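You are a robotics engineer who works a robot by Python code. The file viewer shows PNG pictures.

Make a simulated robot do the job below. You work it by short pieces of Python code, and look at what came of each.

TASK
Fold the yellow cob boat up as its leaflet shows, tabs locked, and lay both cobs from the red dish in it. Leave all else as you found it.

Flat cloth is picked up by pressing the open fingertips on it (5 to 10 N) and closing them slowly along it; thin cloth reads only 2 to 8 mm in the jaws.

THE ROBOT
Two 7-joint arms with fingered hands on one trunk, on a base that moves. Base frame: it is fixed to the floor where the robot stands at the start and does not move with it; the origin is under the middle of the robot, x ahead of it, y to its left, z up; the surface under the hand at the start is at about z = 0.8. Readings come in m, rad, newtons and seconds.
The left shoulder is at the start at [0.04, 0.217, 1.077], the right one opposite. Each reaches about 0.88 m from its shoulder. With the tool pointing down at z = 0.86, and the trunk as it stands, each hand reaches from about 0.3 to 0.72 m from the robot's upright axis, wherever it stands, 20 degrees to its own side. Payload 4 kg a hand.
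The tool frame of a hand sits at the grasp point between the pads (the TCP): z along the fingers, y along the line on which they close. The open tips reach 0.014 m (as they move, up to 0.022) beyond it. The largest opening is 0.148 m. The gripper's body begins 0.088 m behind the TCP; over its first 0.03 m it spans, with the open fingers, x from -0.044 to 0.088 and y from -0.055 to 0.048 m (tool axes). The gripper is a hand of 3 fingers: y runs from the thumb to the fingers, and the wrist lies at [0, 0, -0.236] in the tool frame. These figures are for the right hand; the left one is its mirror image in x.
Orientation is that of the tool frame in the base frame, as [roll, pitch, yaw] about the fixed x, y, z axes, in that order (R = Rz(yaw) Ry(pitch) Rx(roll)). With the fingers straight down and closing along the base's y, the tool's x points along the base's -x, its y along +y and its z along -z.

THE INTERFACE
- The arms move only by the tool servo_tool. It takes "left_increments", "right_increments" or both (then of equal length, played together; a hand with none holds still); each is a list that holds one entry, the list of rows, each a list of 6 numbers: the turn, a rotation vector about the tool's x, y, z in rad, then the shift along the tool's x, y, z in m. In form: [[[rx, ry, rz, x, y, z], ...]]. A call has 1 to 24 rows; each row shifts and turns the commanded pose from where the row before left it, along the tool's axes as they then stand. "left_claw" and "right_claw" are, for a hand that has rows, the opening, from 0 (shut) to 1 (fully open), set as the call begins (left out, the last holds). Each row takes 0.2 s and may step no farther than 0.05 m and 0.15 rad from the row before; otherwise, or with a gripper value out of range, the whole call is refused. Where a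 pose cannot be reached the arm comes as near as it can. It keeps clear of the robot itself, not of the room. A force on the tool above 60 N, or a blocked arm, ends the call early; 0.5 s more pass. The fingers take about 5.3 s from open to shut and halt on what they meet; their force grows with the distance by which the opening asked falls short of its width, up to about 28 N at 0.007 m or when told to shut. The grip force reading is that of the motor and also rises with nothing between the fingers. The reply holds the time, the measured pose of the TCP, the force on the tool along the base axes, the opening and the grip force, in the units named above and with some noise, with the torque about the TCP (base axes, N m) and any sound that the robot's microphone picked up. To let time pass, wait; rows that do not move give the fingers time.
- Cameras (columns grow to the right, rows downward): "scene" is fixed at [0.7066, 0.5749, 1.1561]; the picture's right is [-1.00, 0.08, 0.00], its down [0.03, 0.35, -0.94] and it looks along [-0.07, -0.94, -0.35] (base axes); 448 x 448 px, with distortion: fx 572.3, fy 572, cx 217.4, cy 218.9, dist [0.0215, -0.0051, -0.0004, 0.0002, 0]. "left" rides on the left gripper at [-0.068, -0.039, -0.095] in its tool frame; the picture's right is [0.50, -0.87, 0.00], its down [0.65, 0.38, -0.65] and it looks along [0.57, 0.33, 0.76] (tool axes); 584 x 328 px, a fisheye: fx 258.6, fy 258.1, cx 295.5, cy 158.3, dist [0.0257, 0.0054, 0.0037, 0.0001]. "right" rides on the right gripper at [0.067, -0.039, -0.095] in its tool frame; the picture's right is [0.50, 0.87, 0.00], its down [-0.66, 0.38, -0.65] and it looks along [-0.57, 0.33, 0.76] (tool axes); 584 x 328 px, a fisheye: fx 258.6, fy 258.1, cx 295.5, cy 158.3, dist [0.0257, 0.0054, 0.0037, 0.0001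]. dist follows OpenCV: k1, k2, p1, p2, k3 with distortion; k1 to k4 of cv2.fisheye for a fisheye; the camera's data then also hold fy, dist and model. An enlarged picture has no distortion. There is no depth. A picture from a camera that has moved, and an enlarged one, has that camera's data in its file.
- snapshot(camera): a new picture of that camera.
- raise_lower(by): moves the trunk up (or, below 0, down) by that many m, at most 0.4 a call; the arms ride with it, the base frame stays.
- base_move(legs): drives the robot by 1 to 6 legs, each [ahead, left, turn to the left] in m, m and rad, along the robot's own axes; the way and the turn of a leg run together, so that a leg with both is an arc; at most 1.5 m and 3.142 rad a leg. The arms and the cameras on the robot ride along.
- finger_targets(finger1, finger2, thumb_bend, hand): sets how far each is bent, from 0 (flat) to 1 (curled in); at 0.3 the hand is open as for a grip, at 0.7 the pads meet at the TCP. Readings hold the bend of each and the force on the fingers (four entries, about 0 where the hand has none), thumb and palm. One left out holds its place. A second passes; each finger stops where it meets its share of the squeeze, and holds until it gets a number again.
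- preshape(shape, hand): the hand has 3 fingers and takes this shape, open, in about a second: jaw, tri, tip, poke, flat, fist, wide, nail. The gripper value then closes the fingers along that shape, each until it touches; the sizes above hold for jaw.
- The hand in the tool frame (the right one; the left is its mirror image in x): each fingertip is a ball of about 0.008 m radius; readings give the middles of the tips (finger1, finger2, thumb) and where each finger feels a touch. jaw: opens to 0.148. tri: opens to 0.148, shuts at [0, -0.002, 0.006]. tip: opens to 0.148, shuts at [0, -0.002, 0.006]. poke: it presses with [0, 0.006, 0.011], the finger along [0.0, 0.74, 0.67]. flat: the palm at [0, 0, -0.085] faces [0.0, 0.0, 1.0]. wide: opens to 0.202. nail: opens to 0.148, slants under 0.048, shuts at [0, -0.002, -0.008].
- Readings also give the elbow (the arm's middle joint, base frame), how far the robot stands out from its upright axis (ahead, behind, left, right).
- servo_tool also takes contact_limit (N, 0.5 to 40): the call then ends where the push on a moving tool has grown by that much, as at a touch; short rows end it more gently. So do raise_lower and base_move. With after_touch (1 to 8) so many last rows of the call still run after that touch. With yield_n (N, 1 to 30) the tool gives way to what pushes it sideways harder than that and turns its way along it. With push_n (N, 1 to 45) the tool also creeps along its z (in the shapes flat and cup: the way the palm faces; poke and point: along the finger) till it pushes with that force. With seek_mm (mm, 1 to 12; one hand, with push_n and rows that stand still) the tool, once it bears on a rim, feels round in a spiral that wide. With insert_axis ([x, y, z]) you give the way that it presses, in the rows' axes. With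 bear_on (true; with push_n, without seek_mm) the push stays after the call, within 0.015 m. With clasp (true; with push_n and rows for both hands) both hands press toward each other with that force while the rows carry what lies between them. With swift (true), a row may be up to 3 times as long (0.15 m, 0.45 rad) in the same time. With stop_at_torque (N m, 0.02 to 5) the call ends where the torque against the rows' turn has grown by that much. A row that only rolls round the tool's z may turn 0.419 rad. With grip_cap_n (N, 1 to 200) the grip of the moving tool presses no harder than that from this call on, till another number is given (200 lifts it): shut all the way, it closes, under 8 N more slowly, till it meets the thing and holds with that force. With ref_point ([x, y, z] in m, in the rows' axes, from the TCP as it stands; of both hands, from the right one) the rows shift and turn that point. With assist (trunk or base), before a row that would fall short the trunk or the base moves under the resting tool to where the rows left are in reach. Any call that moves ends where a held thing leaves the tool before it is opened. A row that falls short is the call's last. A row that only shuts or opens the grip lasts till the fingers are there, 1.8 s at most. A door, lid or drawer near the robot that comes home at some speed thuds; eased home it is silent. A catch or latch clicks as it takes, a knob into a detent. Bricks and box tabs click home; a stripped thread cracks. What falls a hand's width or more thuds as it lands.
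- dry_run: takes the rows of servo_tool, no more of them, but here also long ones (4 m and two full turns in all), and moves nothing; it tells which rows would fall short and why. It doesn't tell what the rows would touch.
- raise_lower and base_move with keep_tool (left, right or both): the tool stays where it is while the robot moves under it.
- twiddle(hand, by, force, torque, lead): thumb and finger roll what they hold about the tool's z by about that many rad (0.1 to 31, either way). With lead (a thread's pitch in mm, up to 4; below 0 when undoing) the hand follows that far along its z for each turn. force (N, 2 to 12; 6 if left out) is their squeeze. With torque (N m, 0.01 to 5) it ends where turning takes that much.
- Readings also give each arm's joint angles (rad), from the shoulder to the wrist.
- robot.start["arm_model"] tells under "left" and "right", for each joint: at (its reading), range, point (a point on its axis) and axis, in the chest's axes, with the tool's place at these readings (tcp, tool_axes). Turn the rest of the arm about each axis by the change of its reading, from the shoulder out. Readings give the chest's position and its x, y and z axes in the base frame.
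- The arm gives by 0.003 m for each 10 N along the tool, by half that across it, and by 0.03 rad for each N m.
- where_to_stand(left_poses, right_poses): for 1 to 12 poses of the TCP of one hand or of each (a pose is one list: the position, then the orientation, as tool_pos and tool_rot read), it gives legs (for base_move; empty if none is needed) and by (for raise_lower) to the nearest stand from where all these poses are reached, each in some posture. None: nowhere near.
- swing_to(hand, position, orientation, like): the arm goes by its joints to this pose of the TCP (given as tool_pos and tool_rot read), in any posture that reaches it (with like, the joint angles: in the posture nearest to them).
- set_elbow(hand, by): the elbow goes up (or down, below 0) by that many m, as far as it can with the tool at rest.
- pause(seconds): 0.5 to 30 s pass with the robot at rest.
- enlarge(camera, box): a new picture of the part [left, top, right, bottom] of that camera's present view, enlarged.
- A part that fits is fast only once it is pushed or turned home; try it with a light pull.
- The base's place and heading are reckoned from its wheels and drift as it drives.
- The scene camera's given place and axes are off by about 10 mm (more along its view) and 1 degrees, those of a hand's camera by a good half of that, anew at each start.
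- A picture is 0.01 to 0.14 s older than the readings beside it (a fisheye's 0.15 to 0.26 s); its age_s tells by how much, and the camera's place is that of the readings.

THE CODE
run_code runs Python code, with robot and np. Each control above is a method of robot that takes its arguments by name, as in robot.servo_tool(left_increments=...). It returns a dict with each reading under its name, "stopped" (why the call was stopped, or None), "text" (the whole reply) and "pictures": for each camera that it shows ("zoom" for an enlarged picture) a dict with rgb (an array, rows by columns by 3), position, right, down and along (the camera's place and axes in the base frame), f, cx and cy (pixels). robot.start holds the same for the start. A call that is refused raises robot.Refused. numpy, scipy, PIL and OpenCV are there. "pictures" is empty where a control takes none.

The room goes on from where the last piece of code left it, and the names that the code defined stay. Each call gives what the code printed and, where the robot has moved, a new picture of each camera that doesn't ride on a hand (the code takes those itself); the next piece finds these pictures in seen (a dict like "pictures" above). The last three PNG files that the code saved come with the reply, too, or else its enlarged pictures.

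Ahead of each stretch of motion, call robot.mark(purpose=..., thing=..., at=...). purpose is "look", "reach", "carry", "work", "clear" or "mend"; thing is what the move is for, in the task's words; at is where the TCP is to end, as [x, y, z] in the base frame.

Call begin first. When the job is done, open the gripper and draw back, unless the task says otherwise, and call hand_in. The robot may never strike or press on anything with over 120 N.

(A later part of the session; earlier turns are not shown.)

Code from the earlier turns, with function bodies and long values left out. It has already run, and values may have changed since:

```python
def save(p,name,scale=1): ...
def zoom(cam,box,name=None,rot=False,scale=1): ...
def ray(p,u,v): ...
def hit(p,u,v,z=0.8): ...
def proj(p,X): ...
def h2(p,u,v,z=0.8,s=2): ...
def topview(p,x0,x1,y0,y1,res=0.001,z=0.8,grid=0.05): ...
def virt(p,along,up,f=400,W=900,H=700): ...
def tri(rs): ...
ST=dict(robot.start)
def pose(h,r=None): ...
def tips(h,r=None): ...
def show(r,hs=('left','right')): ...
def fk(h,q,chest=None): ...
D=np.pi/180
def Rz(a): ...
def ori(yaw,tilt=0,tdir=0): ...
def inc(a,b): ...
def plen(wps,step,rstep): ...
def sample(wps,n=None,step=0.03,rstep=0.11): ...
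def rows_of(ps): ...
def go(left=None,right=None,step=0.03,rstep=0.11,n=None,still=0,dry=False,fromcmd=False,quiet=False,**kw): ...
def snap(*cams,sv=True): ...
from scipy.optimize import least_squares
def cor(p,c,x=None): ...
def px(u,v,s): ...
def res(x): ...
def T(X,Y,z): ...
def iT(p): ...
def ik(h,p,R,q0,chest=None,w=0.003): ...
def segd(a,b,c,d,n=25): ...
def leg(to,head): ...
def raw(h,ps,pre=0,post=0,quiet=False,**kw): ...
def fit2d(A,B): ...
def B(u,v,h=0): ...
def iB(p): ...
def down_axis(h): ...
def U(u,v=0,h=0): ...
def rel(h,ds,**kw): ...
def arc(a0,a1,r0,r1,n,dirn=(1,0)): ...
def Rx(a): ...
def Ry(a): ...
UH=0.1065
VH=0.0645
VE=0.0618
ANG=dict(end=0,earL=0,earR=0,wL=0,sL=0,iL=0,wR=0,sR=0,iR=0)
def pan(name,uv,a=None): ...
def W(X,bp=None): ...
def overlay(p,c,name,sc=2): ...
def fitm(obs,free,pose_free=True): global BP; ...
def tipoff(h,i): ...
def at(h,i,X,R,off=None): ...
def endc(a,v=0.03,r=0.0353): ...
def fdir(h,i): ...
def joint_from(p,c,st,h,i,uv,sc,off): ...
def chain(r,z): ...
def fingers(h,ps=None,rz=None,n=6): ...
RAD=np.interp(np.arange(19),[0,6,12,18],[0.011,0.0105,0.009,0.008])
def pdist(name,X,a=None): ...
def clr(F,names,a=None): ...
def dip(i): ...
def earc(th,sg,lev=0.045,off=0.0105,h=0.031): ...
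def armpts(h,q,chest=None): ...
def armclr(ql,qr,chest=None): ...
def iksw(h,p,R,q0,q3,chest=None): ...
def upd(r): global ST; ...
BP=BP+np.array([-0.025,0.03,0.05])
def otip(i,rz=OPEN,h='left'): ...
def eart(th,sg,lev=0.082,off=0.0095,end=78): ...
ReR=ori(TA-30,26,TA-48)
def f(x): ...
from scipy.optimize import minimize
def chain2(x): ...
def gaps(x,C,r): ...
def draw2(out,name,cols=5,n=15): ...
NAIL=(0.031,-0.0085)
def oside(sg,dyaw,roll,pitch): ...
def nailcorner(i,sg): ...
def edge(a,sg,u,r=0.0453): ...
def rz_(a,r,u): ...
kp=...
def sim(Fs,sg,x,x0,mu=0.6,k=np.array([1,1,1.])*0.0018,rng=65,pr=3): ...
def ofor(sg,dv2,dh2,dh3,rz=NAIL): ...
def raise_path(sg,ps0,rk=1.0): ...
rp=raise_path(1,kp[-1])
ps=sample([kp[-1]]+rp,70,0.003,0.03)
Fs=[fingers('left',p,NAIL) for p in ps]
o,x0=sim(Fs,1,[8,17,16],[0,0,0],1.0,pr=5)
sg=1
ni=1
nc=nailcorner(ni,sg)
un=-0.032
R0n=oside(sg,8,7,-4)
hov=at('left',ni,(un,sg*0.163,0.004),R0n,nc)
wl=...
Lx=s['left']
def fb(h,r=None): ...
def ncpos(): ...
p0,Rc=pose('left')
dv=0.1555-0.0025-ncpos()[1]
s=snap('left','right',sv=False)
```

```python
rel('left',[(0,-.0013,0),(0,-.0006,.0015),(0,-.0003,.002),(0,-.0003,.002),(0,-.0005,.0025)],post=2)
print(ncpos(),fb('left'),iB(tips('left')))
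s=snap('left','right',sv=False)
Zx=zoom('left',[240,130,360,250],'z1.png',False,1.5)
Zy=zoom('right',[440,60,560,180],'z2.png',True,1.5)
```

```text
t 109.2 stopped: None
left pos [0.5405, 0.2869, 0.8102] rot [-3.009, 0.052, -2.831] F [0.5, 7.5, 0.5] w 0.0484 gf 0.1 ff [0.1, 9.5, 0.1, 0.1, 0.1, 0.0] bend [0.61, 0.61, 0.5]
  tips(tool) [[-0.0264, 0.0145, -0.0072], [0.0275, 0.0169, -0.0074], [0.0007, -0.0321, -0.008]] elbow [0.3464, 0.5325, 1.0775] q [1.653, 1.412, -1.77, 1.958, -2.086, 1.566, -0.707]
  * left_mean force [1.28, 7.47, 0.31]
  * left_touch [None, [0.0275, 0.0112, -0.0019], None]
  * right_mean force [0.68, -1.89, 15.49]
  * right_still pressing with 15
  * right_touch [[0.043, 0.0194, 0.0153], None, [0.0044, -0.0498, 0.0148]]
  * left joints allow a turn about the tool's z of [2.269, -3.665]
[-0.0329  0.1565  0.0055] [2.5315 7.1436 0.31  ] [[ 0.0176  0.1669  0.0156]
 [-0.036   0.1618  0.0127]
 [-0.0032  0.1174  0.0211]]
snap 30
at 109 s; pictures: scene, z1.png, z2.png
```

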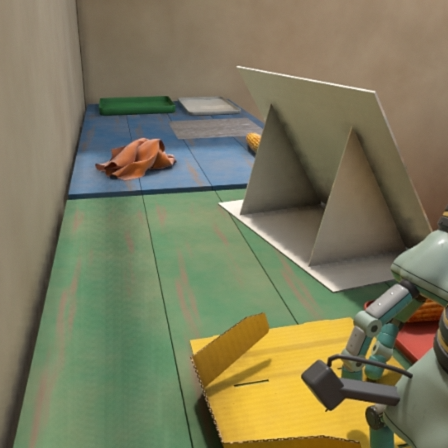

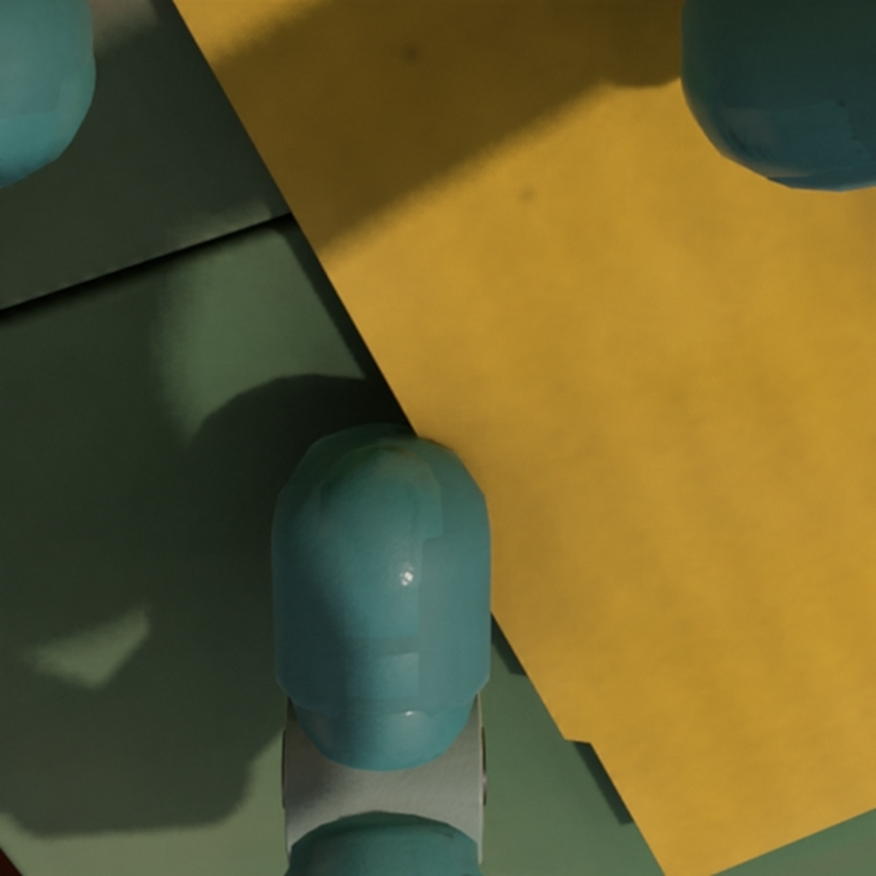

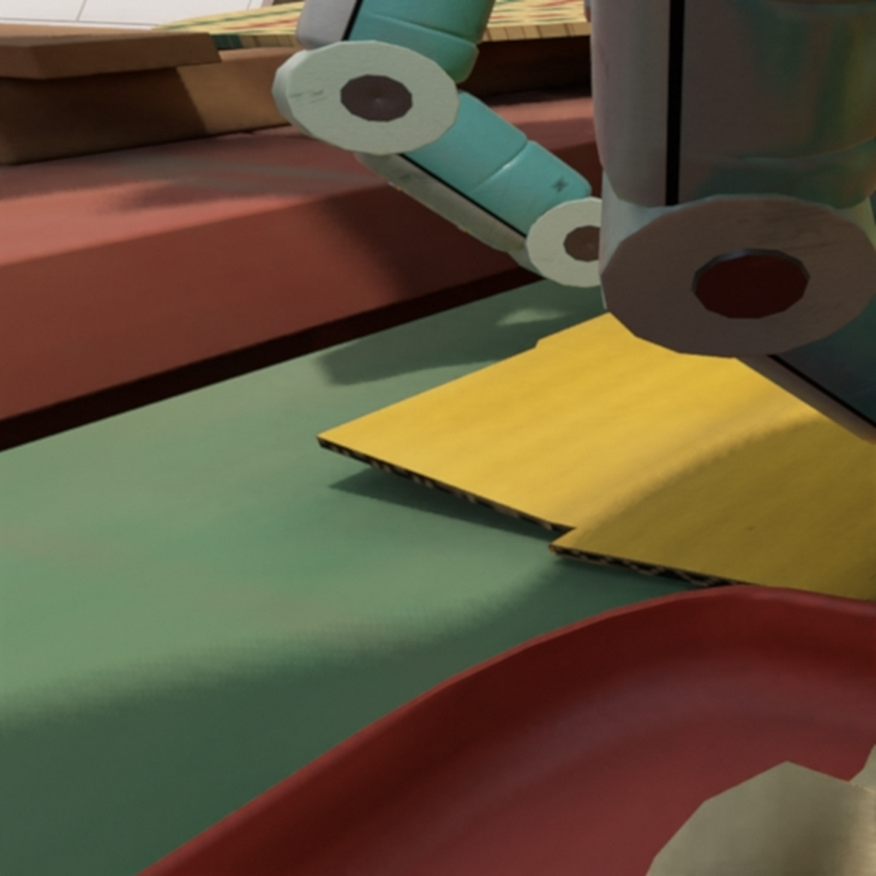

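```python
def lift_path(sg,nc,a0=8,r0=0.0426,r1=0.0424,n=12):
    K=np.array([(a0,8,7,-4),(25,8,7,2),(45,8,7,13),(55,5,7,23),(57,-1,7,26)],float);t=[0,3,7,10,12];out=[]
    for x in np.linspace(0,12,n+1):
        a,dy,ro,pi=[np.interp(x,t,K[:,j]) for j in range(4)]
        out.append(at('left',0,edge(a,sg,un,r0+(r1-r0)*x/12),oside(sg,dy,ro,pi),nc))
    return out
ps=lift_path(sg,nc)
robot.mark(purpose='work',thing='yellow cob boat',at=list(ps[-1][0]))
raw('left',ps)
print(ncpos(),fb('left'),iB(tips('left')))
s=snap('scene','left','right',sv=False);ANG.update(sL=28,iL=28)
overlay(s['left'],'left','z1.png');overlay(s['right'],'right','z2.png')
Zy=zoom('right',[420,60,580,220],'z3.png',True,1.5)
```

```text
t 112.2 stopped: None
left pos [0.5423, 0.2605, 0.8301] rot [-3.01, -0.452, -2.988] F [-0.3, 2.7, 1.2] w 0.0488 gf 0.0 ff [0.0, 3.5, 0.0, 0.0, 0.0, 0.1] bend [0.61, 0.61, 0.5]
  tips(tool) [[-0.0264, 0.0145, -0.0072], [0.0289, 0.014, -0.0082], [0.0007, -0.0321, -0.008]] elbow [0.4061, 0.4623, 1.0858] q [1.653, 1.164, -1.81, 1.415, -1.73, 1.963, -1.344]
  * left_touch [None, [0.0269, 0.0086, -0.0025], None]
  * right_still pressing with 15
  * right_touch [[0.0427, 0.0203, 0.0149], None, [0.0049, -0.0501, 0.0133]]
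  * left joints allow a turn about the tool's z of [1.571, -4.363]
[-0.0333  0.1315  0.0397] [0.1635 2.7117 1.2   ] [[ 0.0175  0.1366  0.0221]
 [-0.0318  0.1371  0.0472]
 [-0.0047  0.0909  0.0401]]
snap 31
at 113 s; pictures: scene, z1.png, z2.png, z3.png
```

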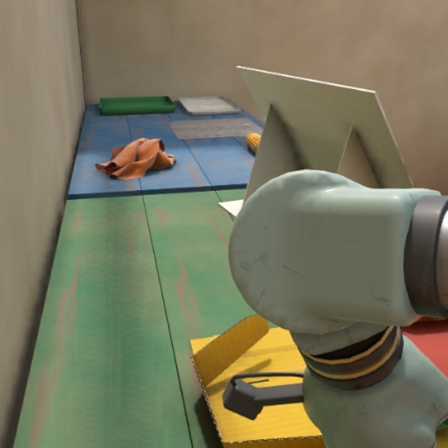

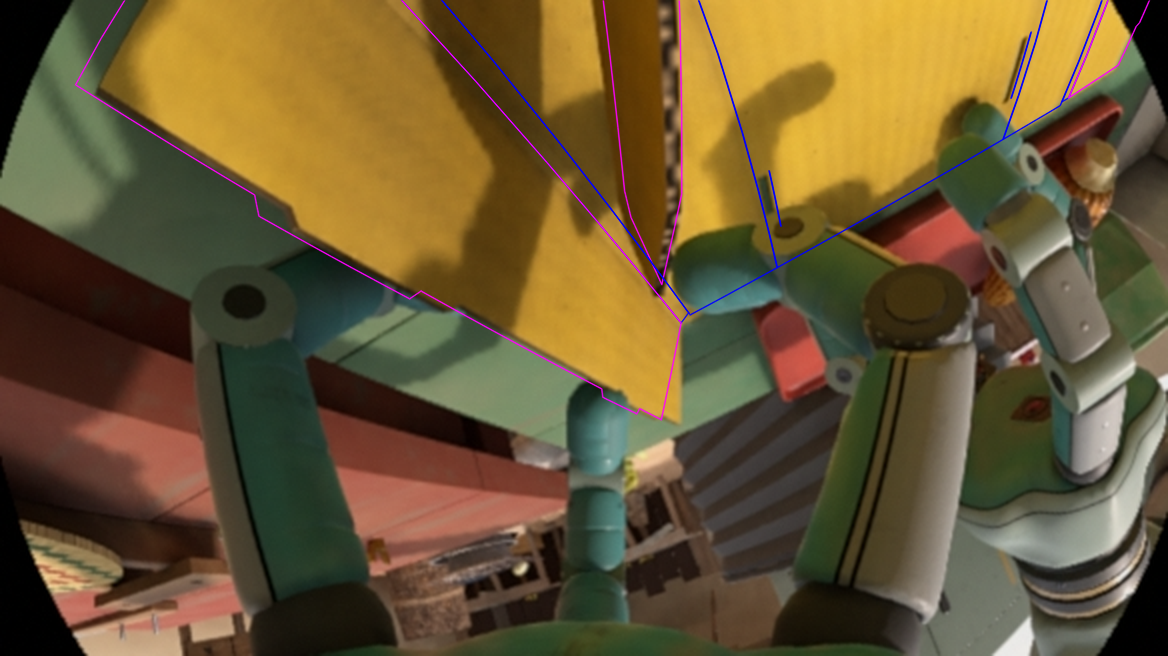

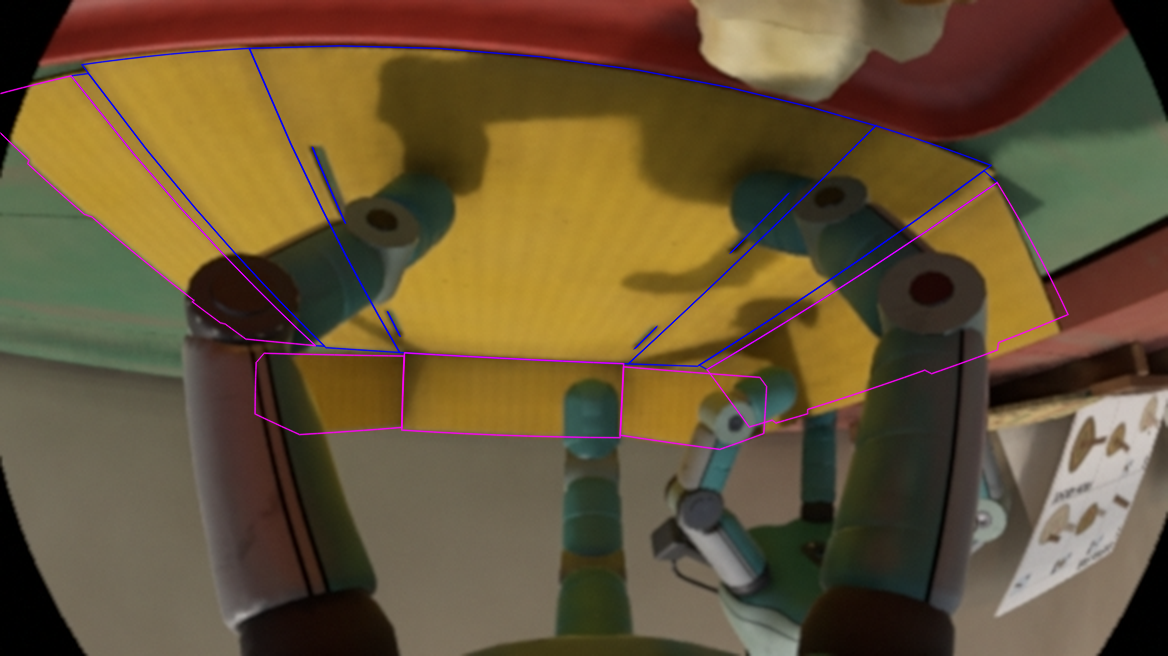

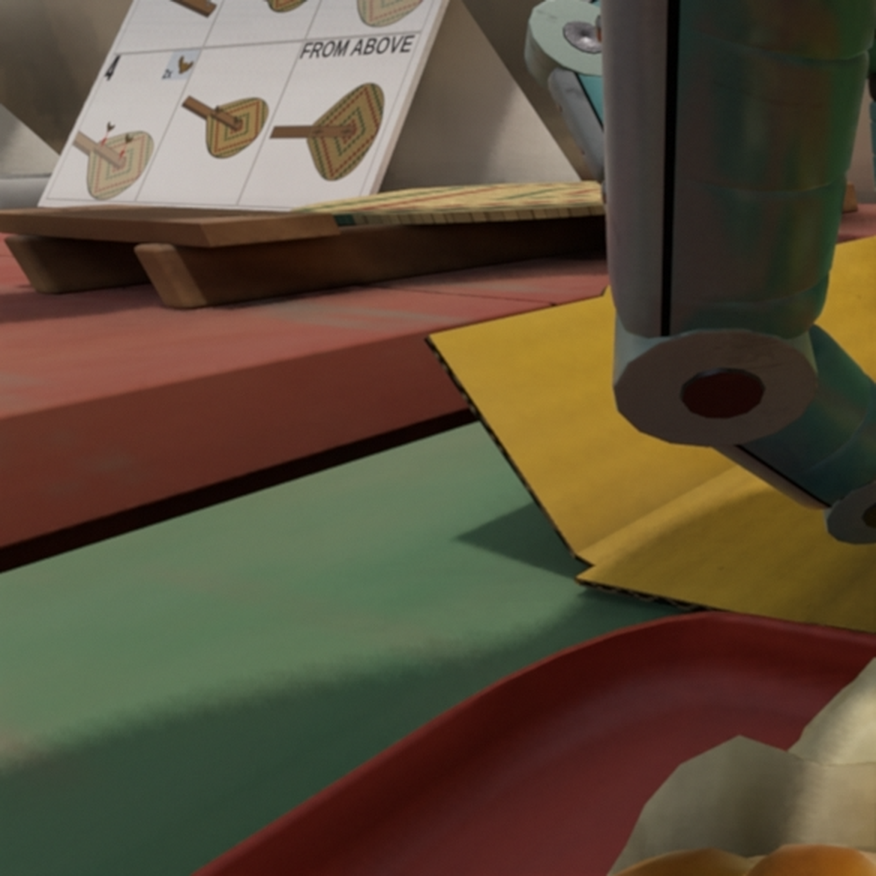

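```python
def raise_path(sg,ps0,rk=1.0,du=0.034):
    c=fingers('left',ps0,NAIL)[0,18];u=c[0]
    pol=lambda a,r,u:np.array([u,sg*(VH+r*np.cos(a*D)),r*np.sin(a*D)])
    K=[((.021,.023,.022),c+[0,0,0]),((.021,.002,.017),np.array([u+.003,sg*.132,.023])),((.008,-.002,.019*rk),pol(34,.061,u+.35*du)),((0,0,.017*rk),pol(60,.055,u+.7*du)),((0,0,.014*rk),pol(81,.051,u+du))]
    return [at('left',0,X,ofor(sg,*o),otip(0,NAIL)) for o,X in K]
rp=raise_path(sg,pose('left'))
robot.mark(purpose='work',thing='yellow cob boat',at=list(rp[-1][0]))
go(left=rp[:3],step=0.008,rstep=0.085)
print(fb('left'),iB(tips('left')))
s=snap('scene','left','right',sv=False);ANG.update(wL=40,sL=8,iL=5)
overlay(s['left'],'left','z1.png');overlay(s['right'],'right','z2.png')
Zy=zoom('right',[400,60,560,220],'z3.png',True,1.5)
```

```text
t 115.9 stopped: None
left pos [0.5561, 0.243, 0.831] rot [-2.693, 0.039, -3.116] F [-1.7, 3.4, -0.2] w 0.0478 gf 0.0 ff [3.7, 0.0, 0.0, 0.1, 0.0, 0.0] bend [0.61, 0.62, 0.5]
  tips(tool) [[-0.0265, 0.0168, -0.0077], [0.0267, 0.0158, -0.0083], [0.0007, -0.0321, -0.008]] elbow [0.339, 0.5373, 1.0745] q [1.548, 1.435, -1.648, 1.831, -1.693, 1.309, -1.129]
  * left_touch [[-0.0262, 0.0111, -0.004], None, None]
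  * right_still pressing with 15
  * right_touch [[0.0426, 0.0194, 0.0146], None, [0.0054, -0.0492, 0.0141]]
  * left joints allow a turn about the tool's z of [1.745, -4.014]
[-1.0971  3.6396 -0.2   ] [[ 0.0307  0.1166  0.0305]
 [-0.022   0.1237  0.0294]
 [-0.0034  0.0772  0.0509]]
snap 32
at 116 s; pictures: scene, z1.png, z2.png, z3.png
```

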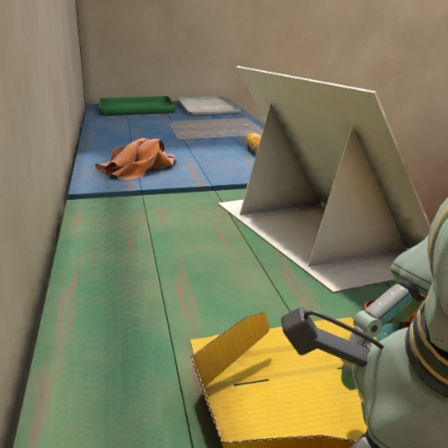

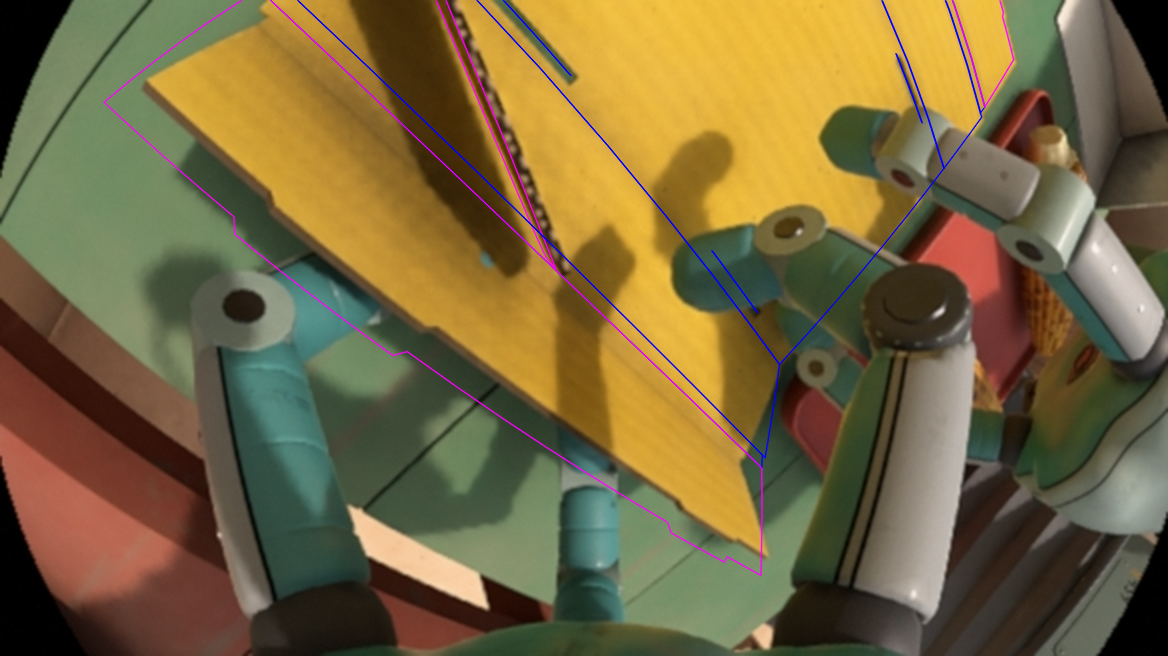

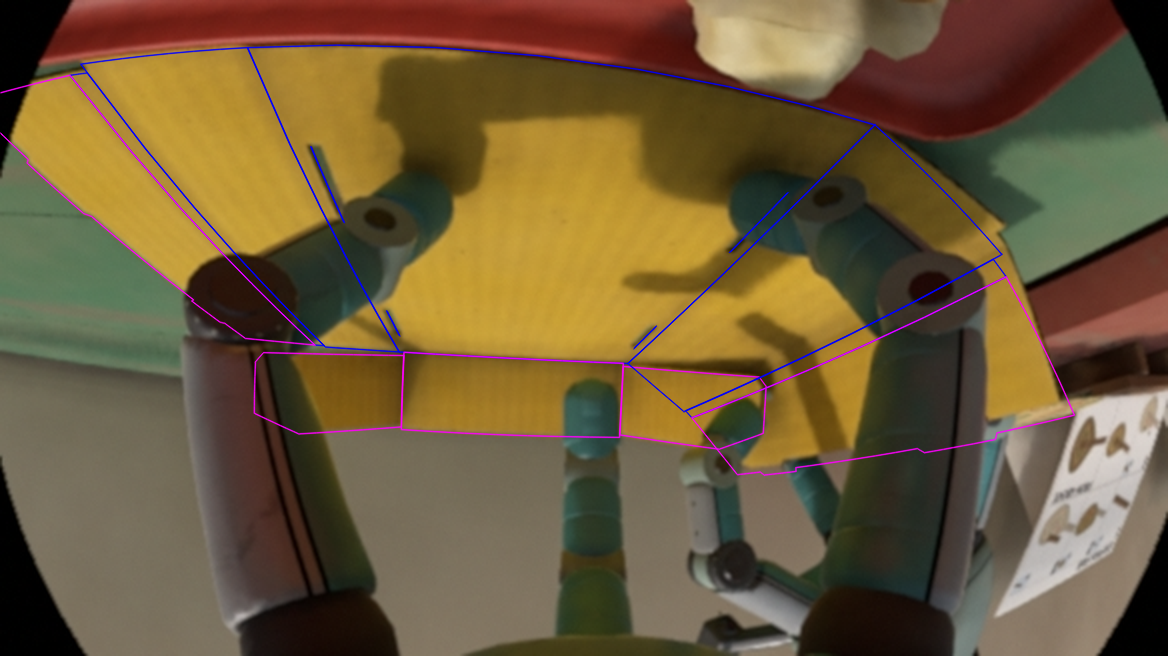

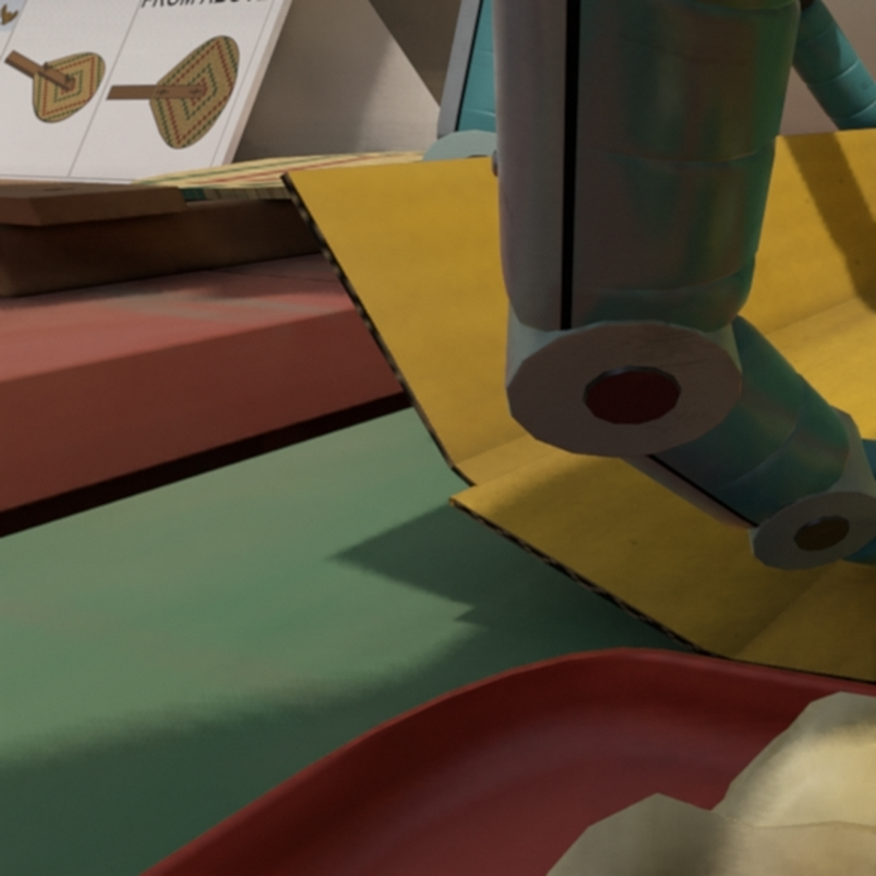

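```python
go(left=rp[3:],step=0.006,rstep=0.085,fromcmd=True,still=2)
print(fb('left'),iB(tips('left')))
s=snap('scene','left','right',sv=False);ANG.update(wL=88,sL=15,iL=10,earL=89)
overlay(s['left'],'left','z1.png');overlay(s['right'],'right','z2.png');overlay(s['scene'],'scene','z3.png')
```

```text
t 119.4 stopped: None
left pos [0.5868, 0.1993, 0.8476] rot [-2.833, 0.001, -2.971] F [-3.9, 0.7, 3.2] w 0.049 gf 0.0 ff [0.2, 12.4, 0.0, 0.0, 0.0, 0.0] bend [0.61, 0.6, 0.49]
  tips(tool) [[-0.0281, 0.0154, -0.007], [0.0297, 0.0152, -0.0077], [0.0007, -0.0321, -0.008]] elbow [0.3921, 0.4818, 1.0889] q [1.674, 1.232, -1.71, 1.747, -1.841, 1.471, -0.867]
  * left_mean force [-3.3, 1.81, 3.02]
  * left_touch [None, [0.0274, 0.0096, -0.0005], None]
  * right_mean force [1.52, -1.74, 14.79]
  * right_still pressing with 15
  * right_touch [[0.044, 0.021, 0.0152], None, [0.0051, -0.0512, 0.0143]]
  * left joints allow a turn about the tool's z of [2.094, -3.84]
[-2.9442  2.3448  3.02  ] [[ 0.0527  0.0707  0.0484]
 [-0.0051  0.0707  0.0491]
 [ 0.0239  0.0257  0.0638]]
snap 33
at 119 s; pictures: scene, z1.png, z2.png, z3.png
```

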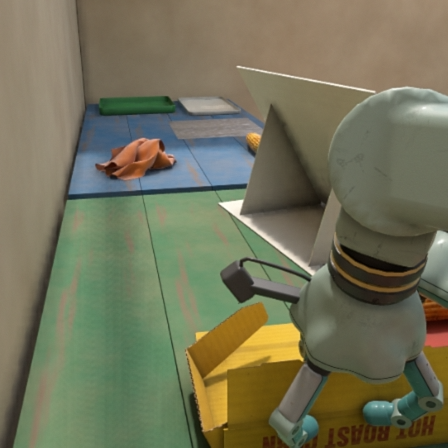

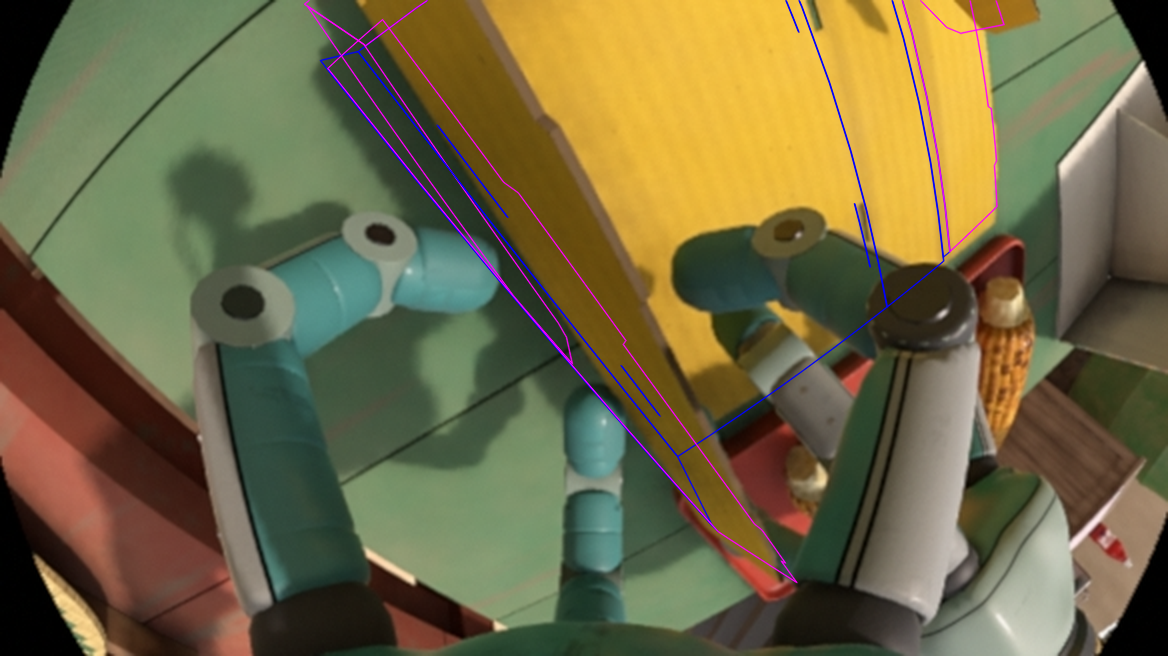

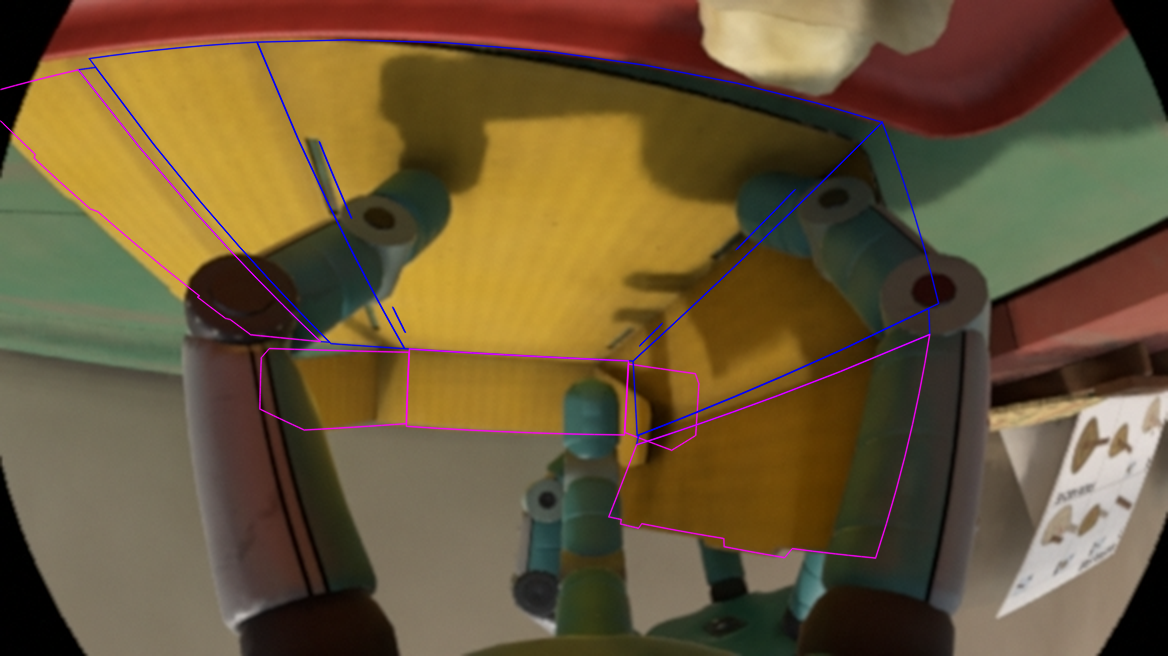

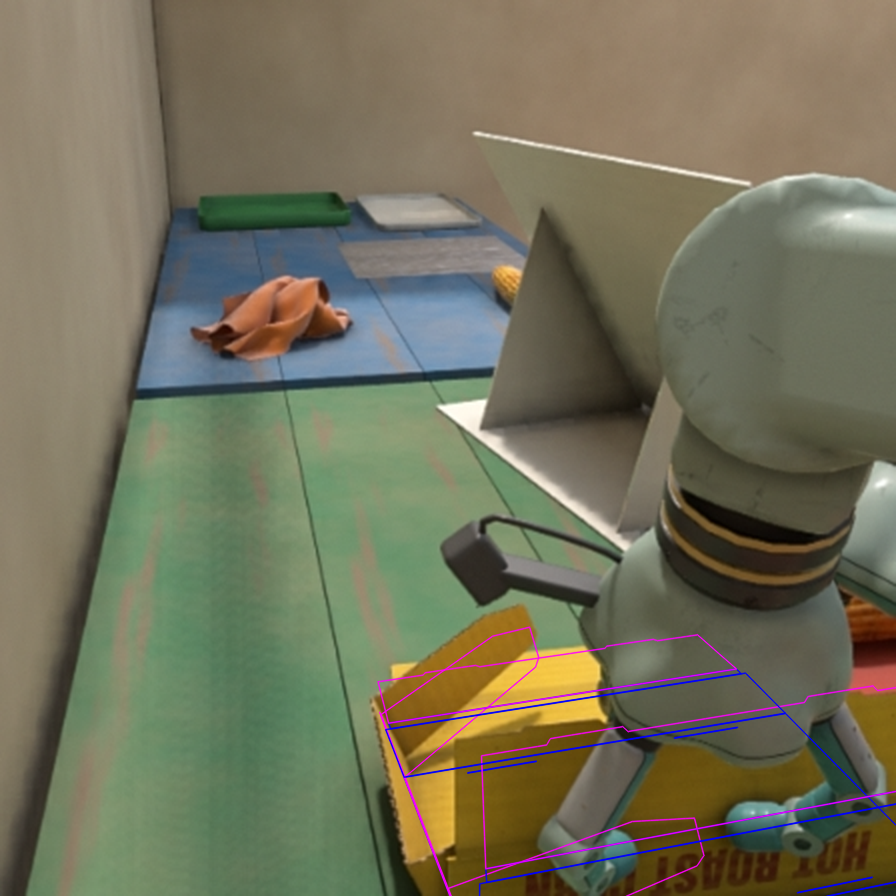

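```python
pol=lambda a,r,u,sg=1:np.array([u,sg*(VH+r*np.cos(a*D)),r*np.sin(a*D)])
Rq=ofor(1,.004,0,.012)
wl=[at('left',0,X+np.array([0,-0.009,0]),Rq,otip(0,NAIL)) for X in[pol(60,.053,.053),pol(33,.061,.054),np.array([.058,.137,.085]),np.array([.085,.13,.115])]]
robot.mark(purpose='clear',thing='yellow cob boat',at=list(wl[-1][0]))
go(left=wl,step=0.014,fromcmd=True)
s=snap('scene','left','right')
```

```text
t 121.9 stopped: None
left pos [0.608, 0.2555, 0.9087] rot [-2.879, -0.002, -3.049] F [-0.4, -1.1, -0.6] w 0.0479 gf 0.1 ff [0.1, 0.1, 0.0, 0.0, 0.0, 0.0] bend [0.61, 0.61, 0.5]
  tips(tool) [[-0.0281, 0.0154, -0.007], [0.0266, 0.0145, -0.0077], [0.0007, -0.0321, -0.008]] elbow [0.3849, 0.4907, 1.108] q [1.824, 1.253, -1.703, 1.573, -1.878, 1.777, -1.241]
  * right_still pressing with 15
  * right_touch [[0.0447, 0.0205, 0.0157], None, [0.005, -0.0502, 0.0139]]
  * left joints allow a turn about the tool's z of [1.745, -4.189]
snap 34
at 122 s; pictures: scene, scene.png, left.png, right.png
```

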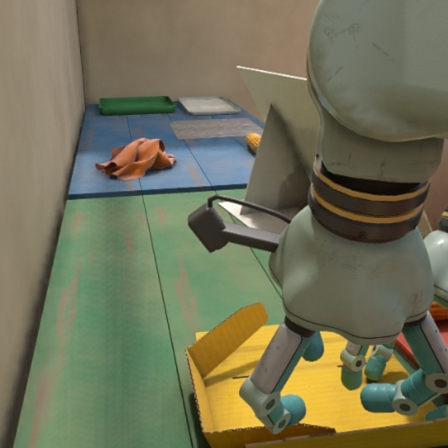

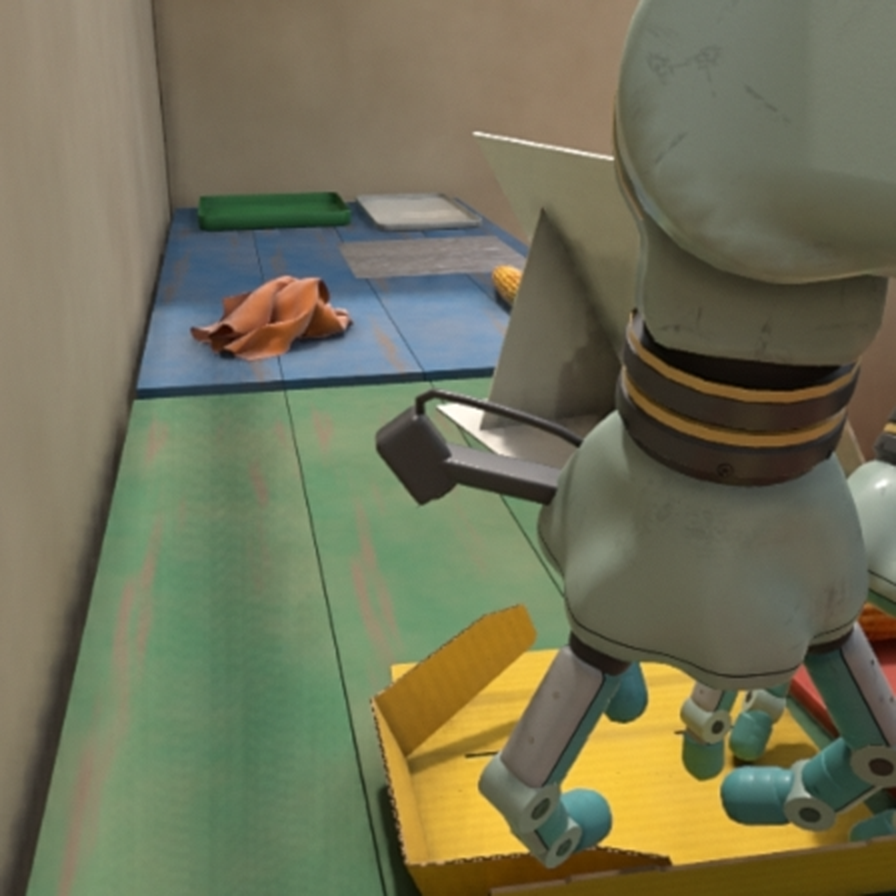

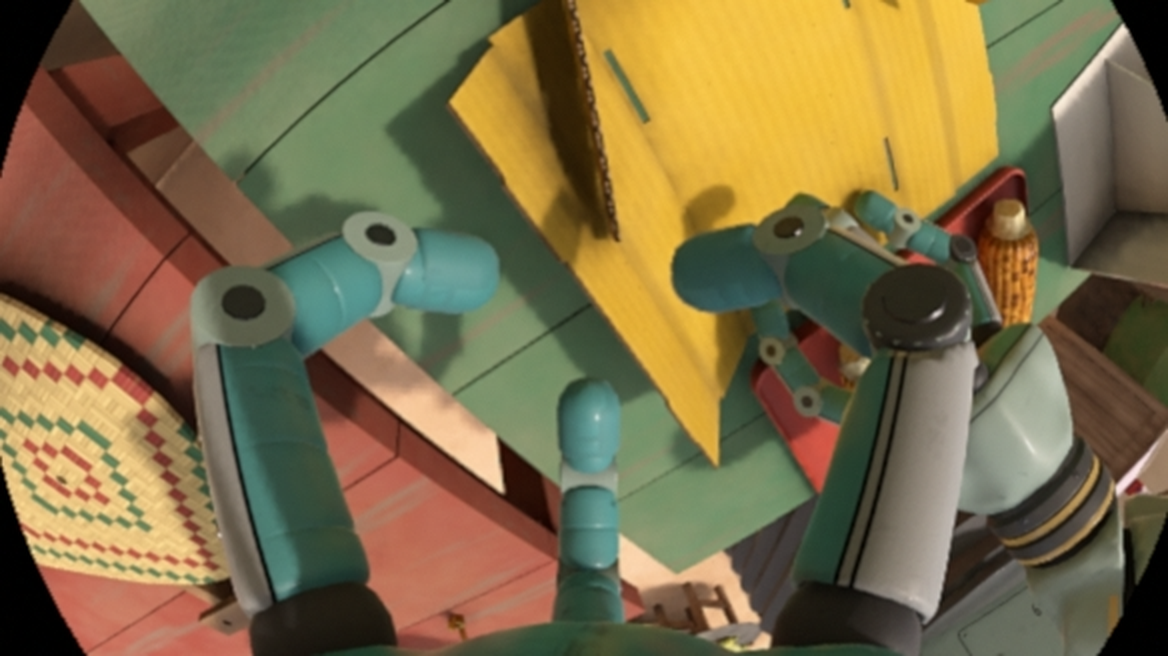

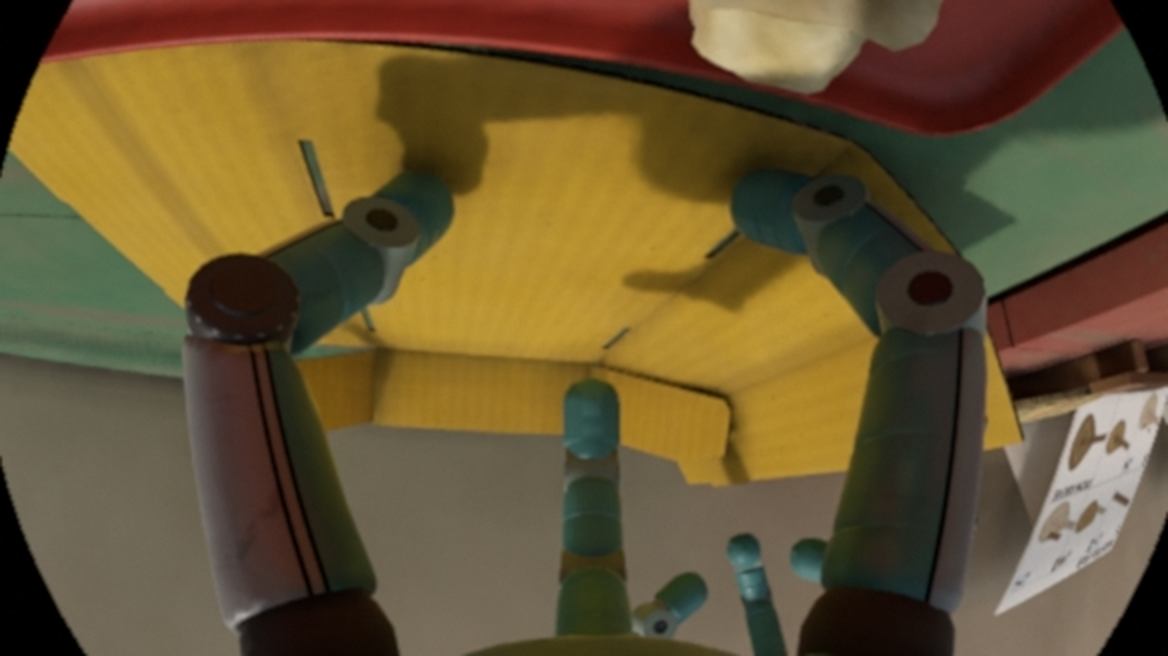

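```python
Sx,Lx,Rr=s['scene'],s['left'],s['right'];ANG.update(wL=45,sL=12,iL=12,earL=72,end=68)
fitm([('scene',Sx,2,(466,756),'base',(.075,-.0593)),('scene',Sx,2,(392,665),'base',(.1005,-.1555)),('left',Lx,2,(608,51),'base',(.075,.0593)),('left',Lx,2,(646,122),'base',(.0383,.0593)),('left',Lx,2,(887,138),'base',(-.0383,-.0593)),('left',Lx,2,(897,189),'base',(-.075,-.0593)),
('right',Rr,2,(305,140),'base',(-.075,-.0593)),('right',Rr,2,(330,215),'base',(-.0383,-.0593)),('right',Rr,2,(707,257),'base',(-.0383,.0593)),('right',Rr,2,(605,349),'base',(.075,.0593)),
('left',Lx,2,(450,100),'iL',(.1005,.1555)),('left',Lx,2,(719,465),'iL',(-.1005,.1555)),('left',Lx,2,(489,39),'wL',(UH,.1085)),('left',Lx,2,(723,398),'wL',(-UH,.1085)),('right',Rr,2,(1022,441),'iL',(-.1005,.1555)),('right',Rr,2,(688,482),'iL',(.1005,.1555)),
('scene',Sx,2,(372,699),'end',(.1495,-VE)),('scene',Sx,2,(406,863),'end',(.1495,VE)),('scene',Sx,2,(524,606),'earR',(.1322,-.1635)),('left',Lx,2,(618,239),'earL',(.1322,.1635))],['wL','sL','iL','end','earL','earR'])
overlay(Sx,'scene','z1.png');overlay(Rr,'right','z2.png')
print(iT(B(-UH,-.108)),iT(B(-UH,-VH)),iT(B(-.1005,-.1555)),iB(tips('right')),clr(fingers('right'),['wL','iL','wR','iR'],dict(ANG,wL=90,wR=90,sL=0,iL=0,sR=15,iR=10)))
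Zx=zoom('left',[440,50,540,150],'z3.png',False,1.5)
```

```text
BP [0.5862 0.0793 0.8012] 5.29 {'end': 68.5, 'earL': 68.1, 'earR': 63.3, 'wL': 42.3, 'sL': -17.7, 'iL': 44.6, 'wR': 0, 'sR': 0, 'iR': 0} res mm [1.4 2.3 0.4 0.8 1.4 1.8 1.  0.6 1.2 1.3 0.5 1.7 0.8 1.7 1.6 0.4 2.  0.7
 0.  0.8]
[ 0.4793 -0.0283  0.8012] [0.4794 0.0152 0.8012] [ 0.4851 -0.0759  0.8012] [[-0.0887  0.0492  0.0094]
 [-0.0181  0.0256  0.0455]
 [-0.0659 -0.0282  0.0096]] {'wL': [1.2, 30.1, 84.8], 'iL': [7.7, 29.5, 86.0], 'wR': [98.1, 82.9, 5.6], 'iR': [67.7, 53.3, -1.4]}
at 122 s; pictures: z1.png, z2.png, z3.png
```

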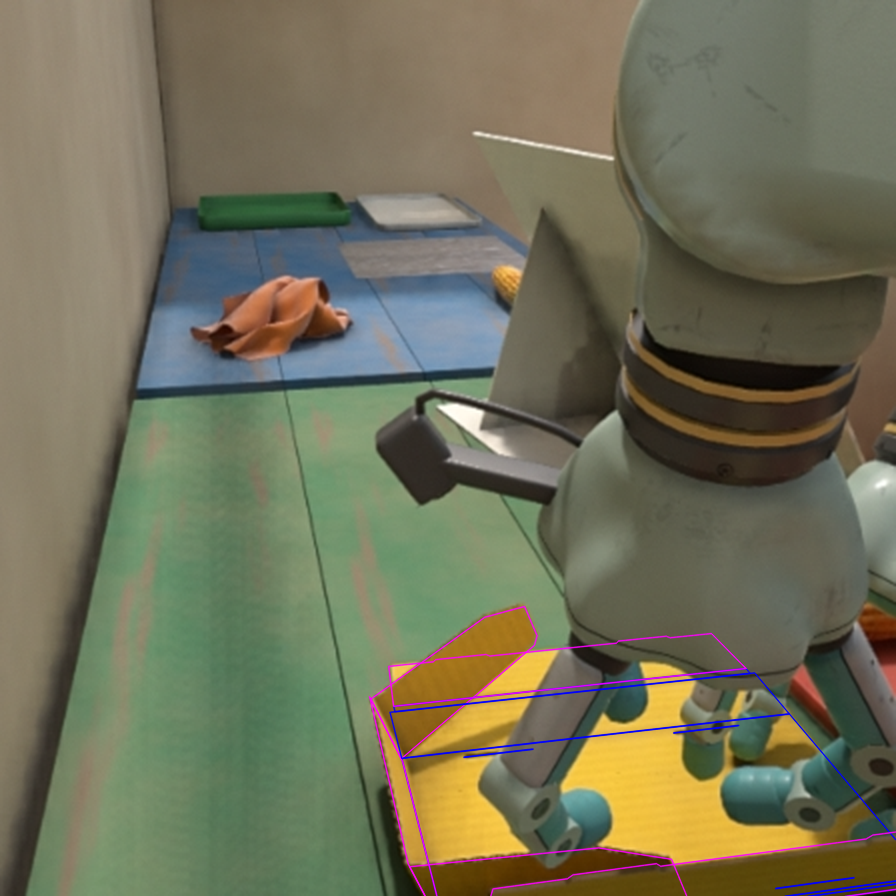

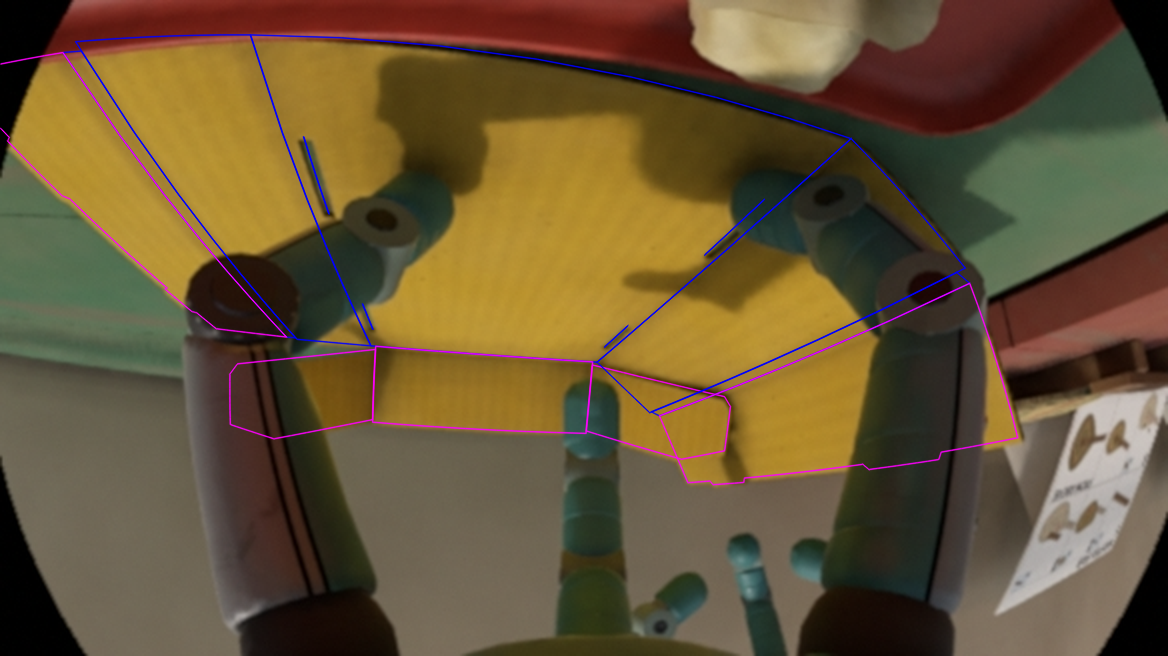

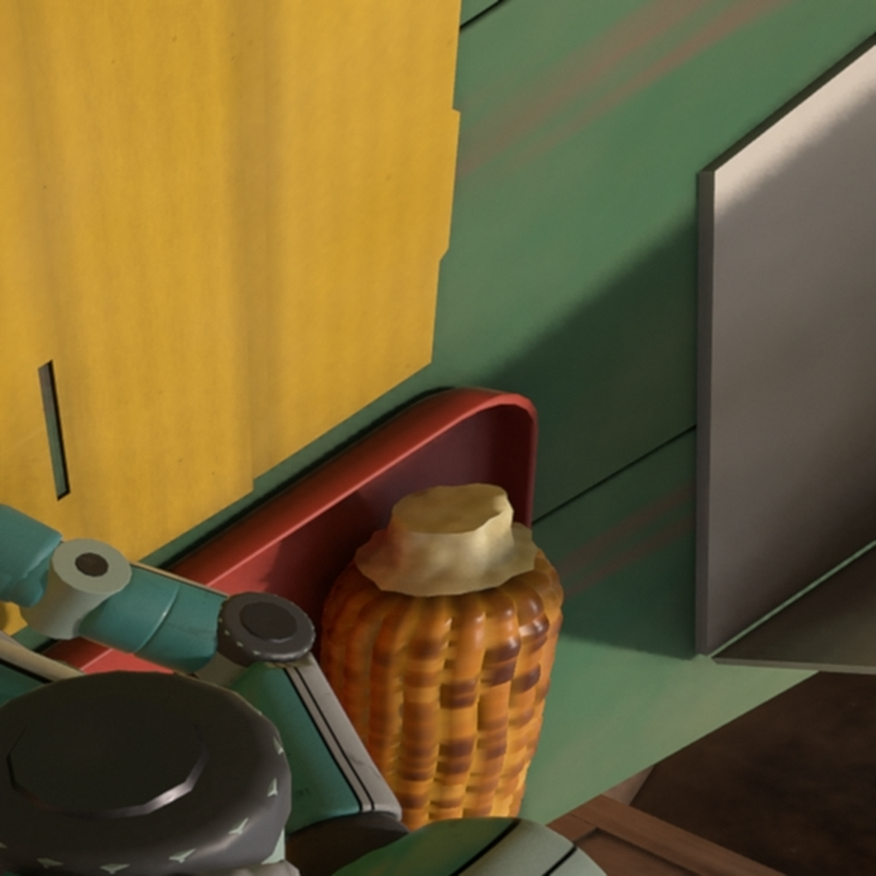

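```python
ANG.update(sL=13,iL=14)
sg=-1;ni=2;nc=nailcorner(ni,sg);un=-0.031;A=BP[2]/D
R0n=oside(sg,8,7,-4)
hov=at('left',ni,(un,sg*0.1635,0.0045),R0n,nc)
wl=[(B(0.09,0.04,0.108),ori(A-25)),(B(0.07,-0.09,0.092),ori(A-58,5,A+90)),(B(0.0,-0.158,0.065),R0n),(hov[0]+U(-0.002,-0.004,0.02),R0n),hov]
def check(wl,rz=None,n=12,names=('end','earL','earR','iL','iR'),start=None):
    q=np.array(ST['left_joint angles'])
    for ps in sample([start or pose('left')]+wl,n):
        F=fingers('left',ps,rz);q,e=iksw('left',*ps,q,-1.8);c=clr(F,names)
        print(iB(ps[0]).round(3),{k:min(v) for k,v in c.items()},'hand',round(float(np.min(np.linalg.norm(F.reshape(-1,1,3)-fingers('right').reshape(1,-1,3),axis=-1))),3),round(e,4),q[3].round(2),armclr(q,ST['right_joint angles']))
check(wl)
r=go(left=wl,dry=True,n=20)
```

```text
[0.043 0.117 0.107] {'end': 104.8, 'earL': 54.6, 'earR': 171.4, 'iL': 30.8, 'iR': 220.8} hand 0.097 0.0 1.58 (0.127, 0.372)
[0.056 0.096 0.108] {'end': 85.3, 'earL': 47.0, 'earR': 149.4, 'iL': 29.6, 'iR': 200.9} hand 0.092 0.0 1.5 (0.121, 0.353)
[0.069 0.075 0.108] {'end': 71.5, 'earL': 45.0, 'earR': 128.5, 'iL': 34.3, 'iR': 182.2} hand 0.093 0.0 1.41 (0.119, 0.335)
[0.082 0.053 0.108] {'end': 66.5, 'earL': 48.4, 'earR': 109.2, 'iL': 43.8, 'iR': 165.0} hand 0.1 0.0 1.31 (0.121, 0.318)
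[0.088 0.029 0.107] {'end': 65.1, 'earL': 57.5, 'earR': 89.9, 'iL': 56.7, 'iR': 147.1} hand 0.106 0.0 1.24 (0.119, 0.297)
[ 0.083 -0.003  0.103] {'end': 61.4, 'earL': 68.3, 'earR': 69.5, 'iL': 76.9, 'iR': 127.9} hand 0.098 0.0 1.2 (0.112, 0.268)
[ 0.079 -0.034  0.099] {'end': 58.1, 'earL': 85.5, 'earR': 51.6, 'iL': 101.7, 'iR': 111.4} hand 0.097 0.0 1.16 (0.1, 0.239)
[ 0.074 -0.065  0.095] {'end': 57.5, 'earL': 106.9, 'earR': 36.1, 'iL': 128.5, 'iR': 97.3} hand 0.106 0.0 1.09 (0.078, 0.212)
[ 0.064 -0.095  0.09 ] {'end': 71.9, 'earL': 130.6, 'earR': 30.6, 'iL': 155.0, 'iR': 87.6} hand 0.117 0.0 1.06 (0.058, 0.182)
[ 0.038 -0.121  0.08 ] {'end': 93.6, 'earL': 156.0, 'earR': 25.8, 'iL': 176.3, 'iR': 77.2} hand 0.116 0.0 1.16 (0.05, 0.138)
[ 0.012 -0.147  0.07 ] {'end': 115.2, 'earL': 183.2, 'earR': 22.2, 'iL': 197.7, 'iR': 66.4} hand 0.124 0.0 1.23 (0.038, 0.095)
[-0.004 -0.159  0.044] {'end': 123.1, 'earL': 192.3, 'earR': 22.3, 'iL': 201.6, 'iR': 43.1} hand 0.114 0.0 1.28 (0.026, 0.067)
[-0.005 -0.156  0.007] {'end': 110.8, 'earL': 184.2, 'earR': 14.0, 'iL': 190.1, 'iR': 8.9} hand 0.103 0.0 1.29 (0.018, 0.068)
every row is in reach
left fingertips at the last pose, as now bent (base frame): [[0.615, -0.039, 0.817], [0.589, 0.009, 0.822], [0.561, -0.036, 0.814]]
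at 122 s; pictures: scene
```

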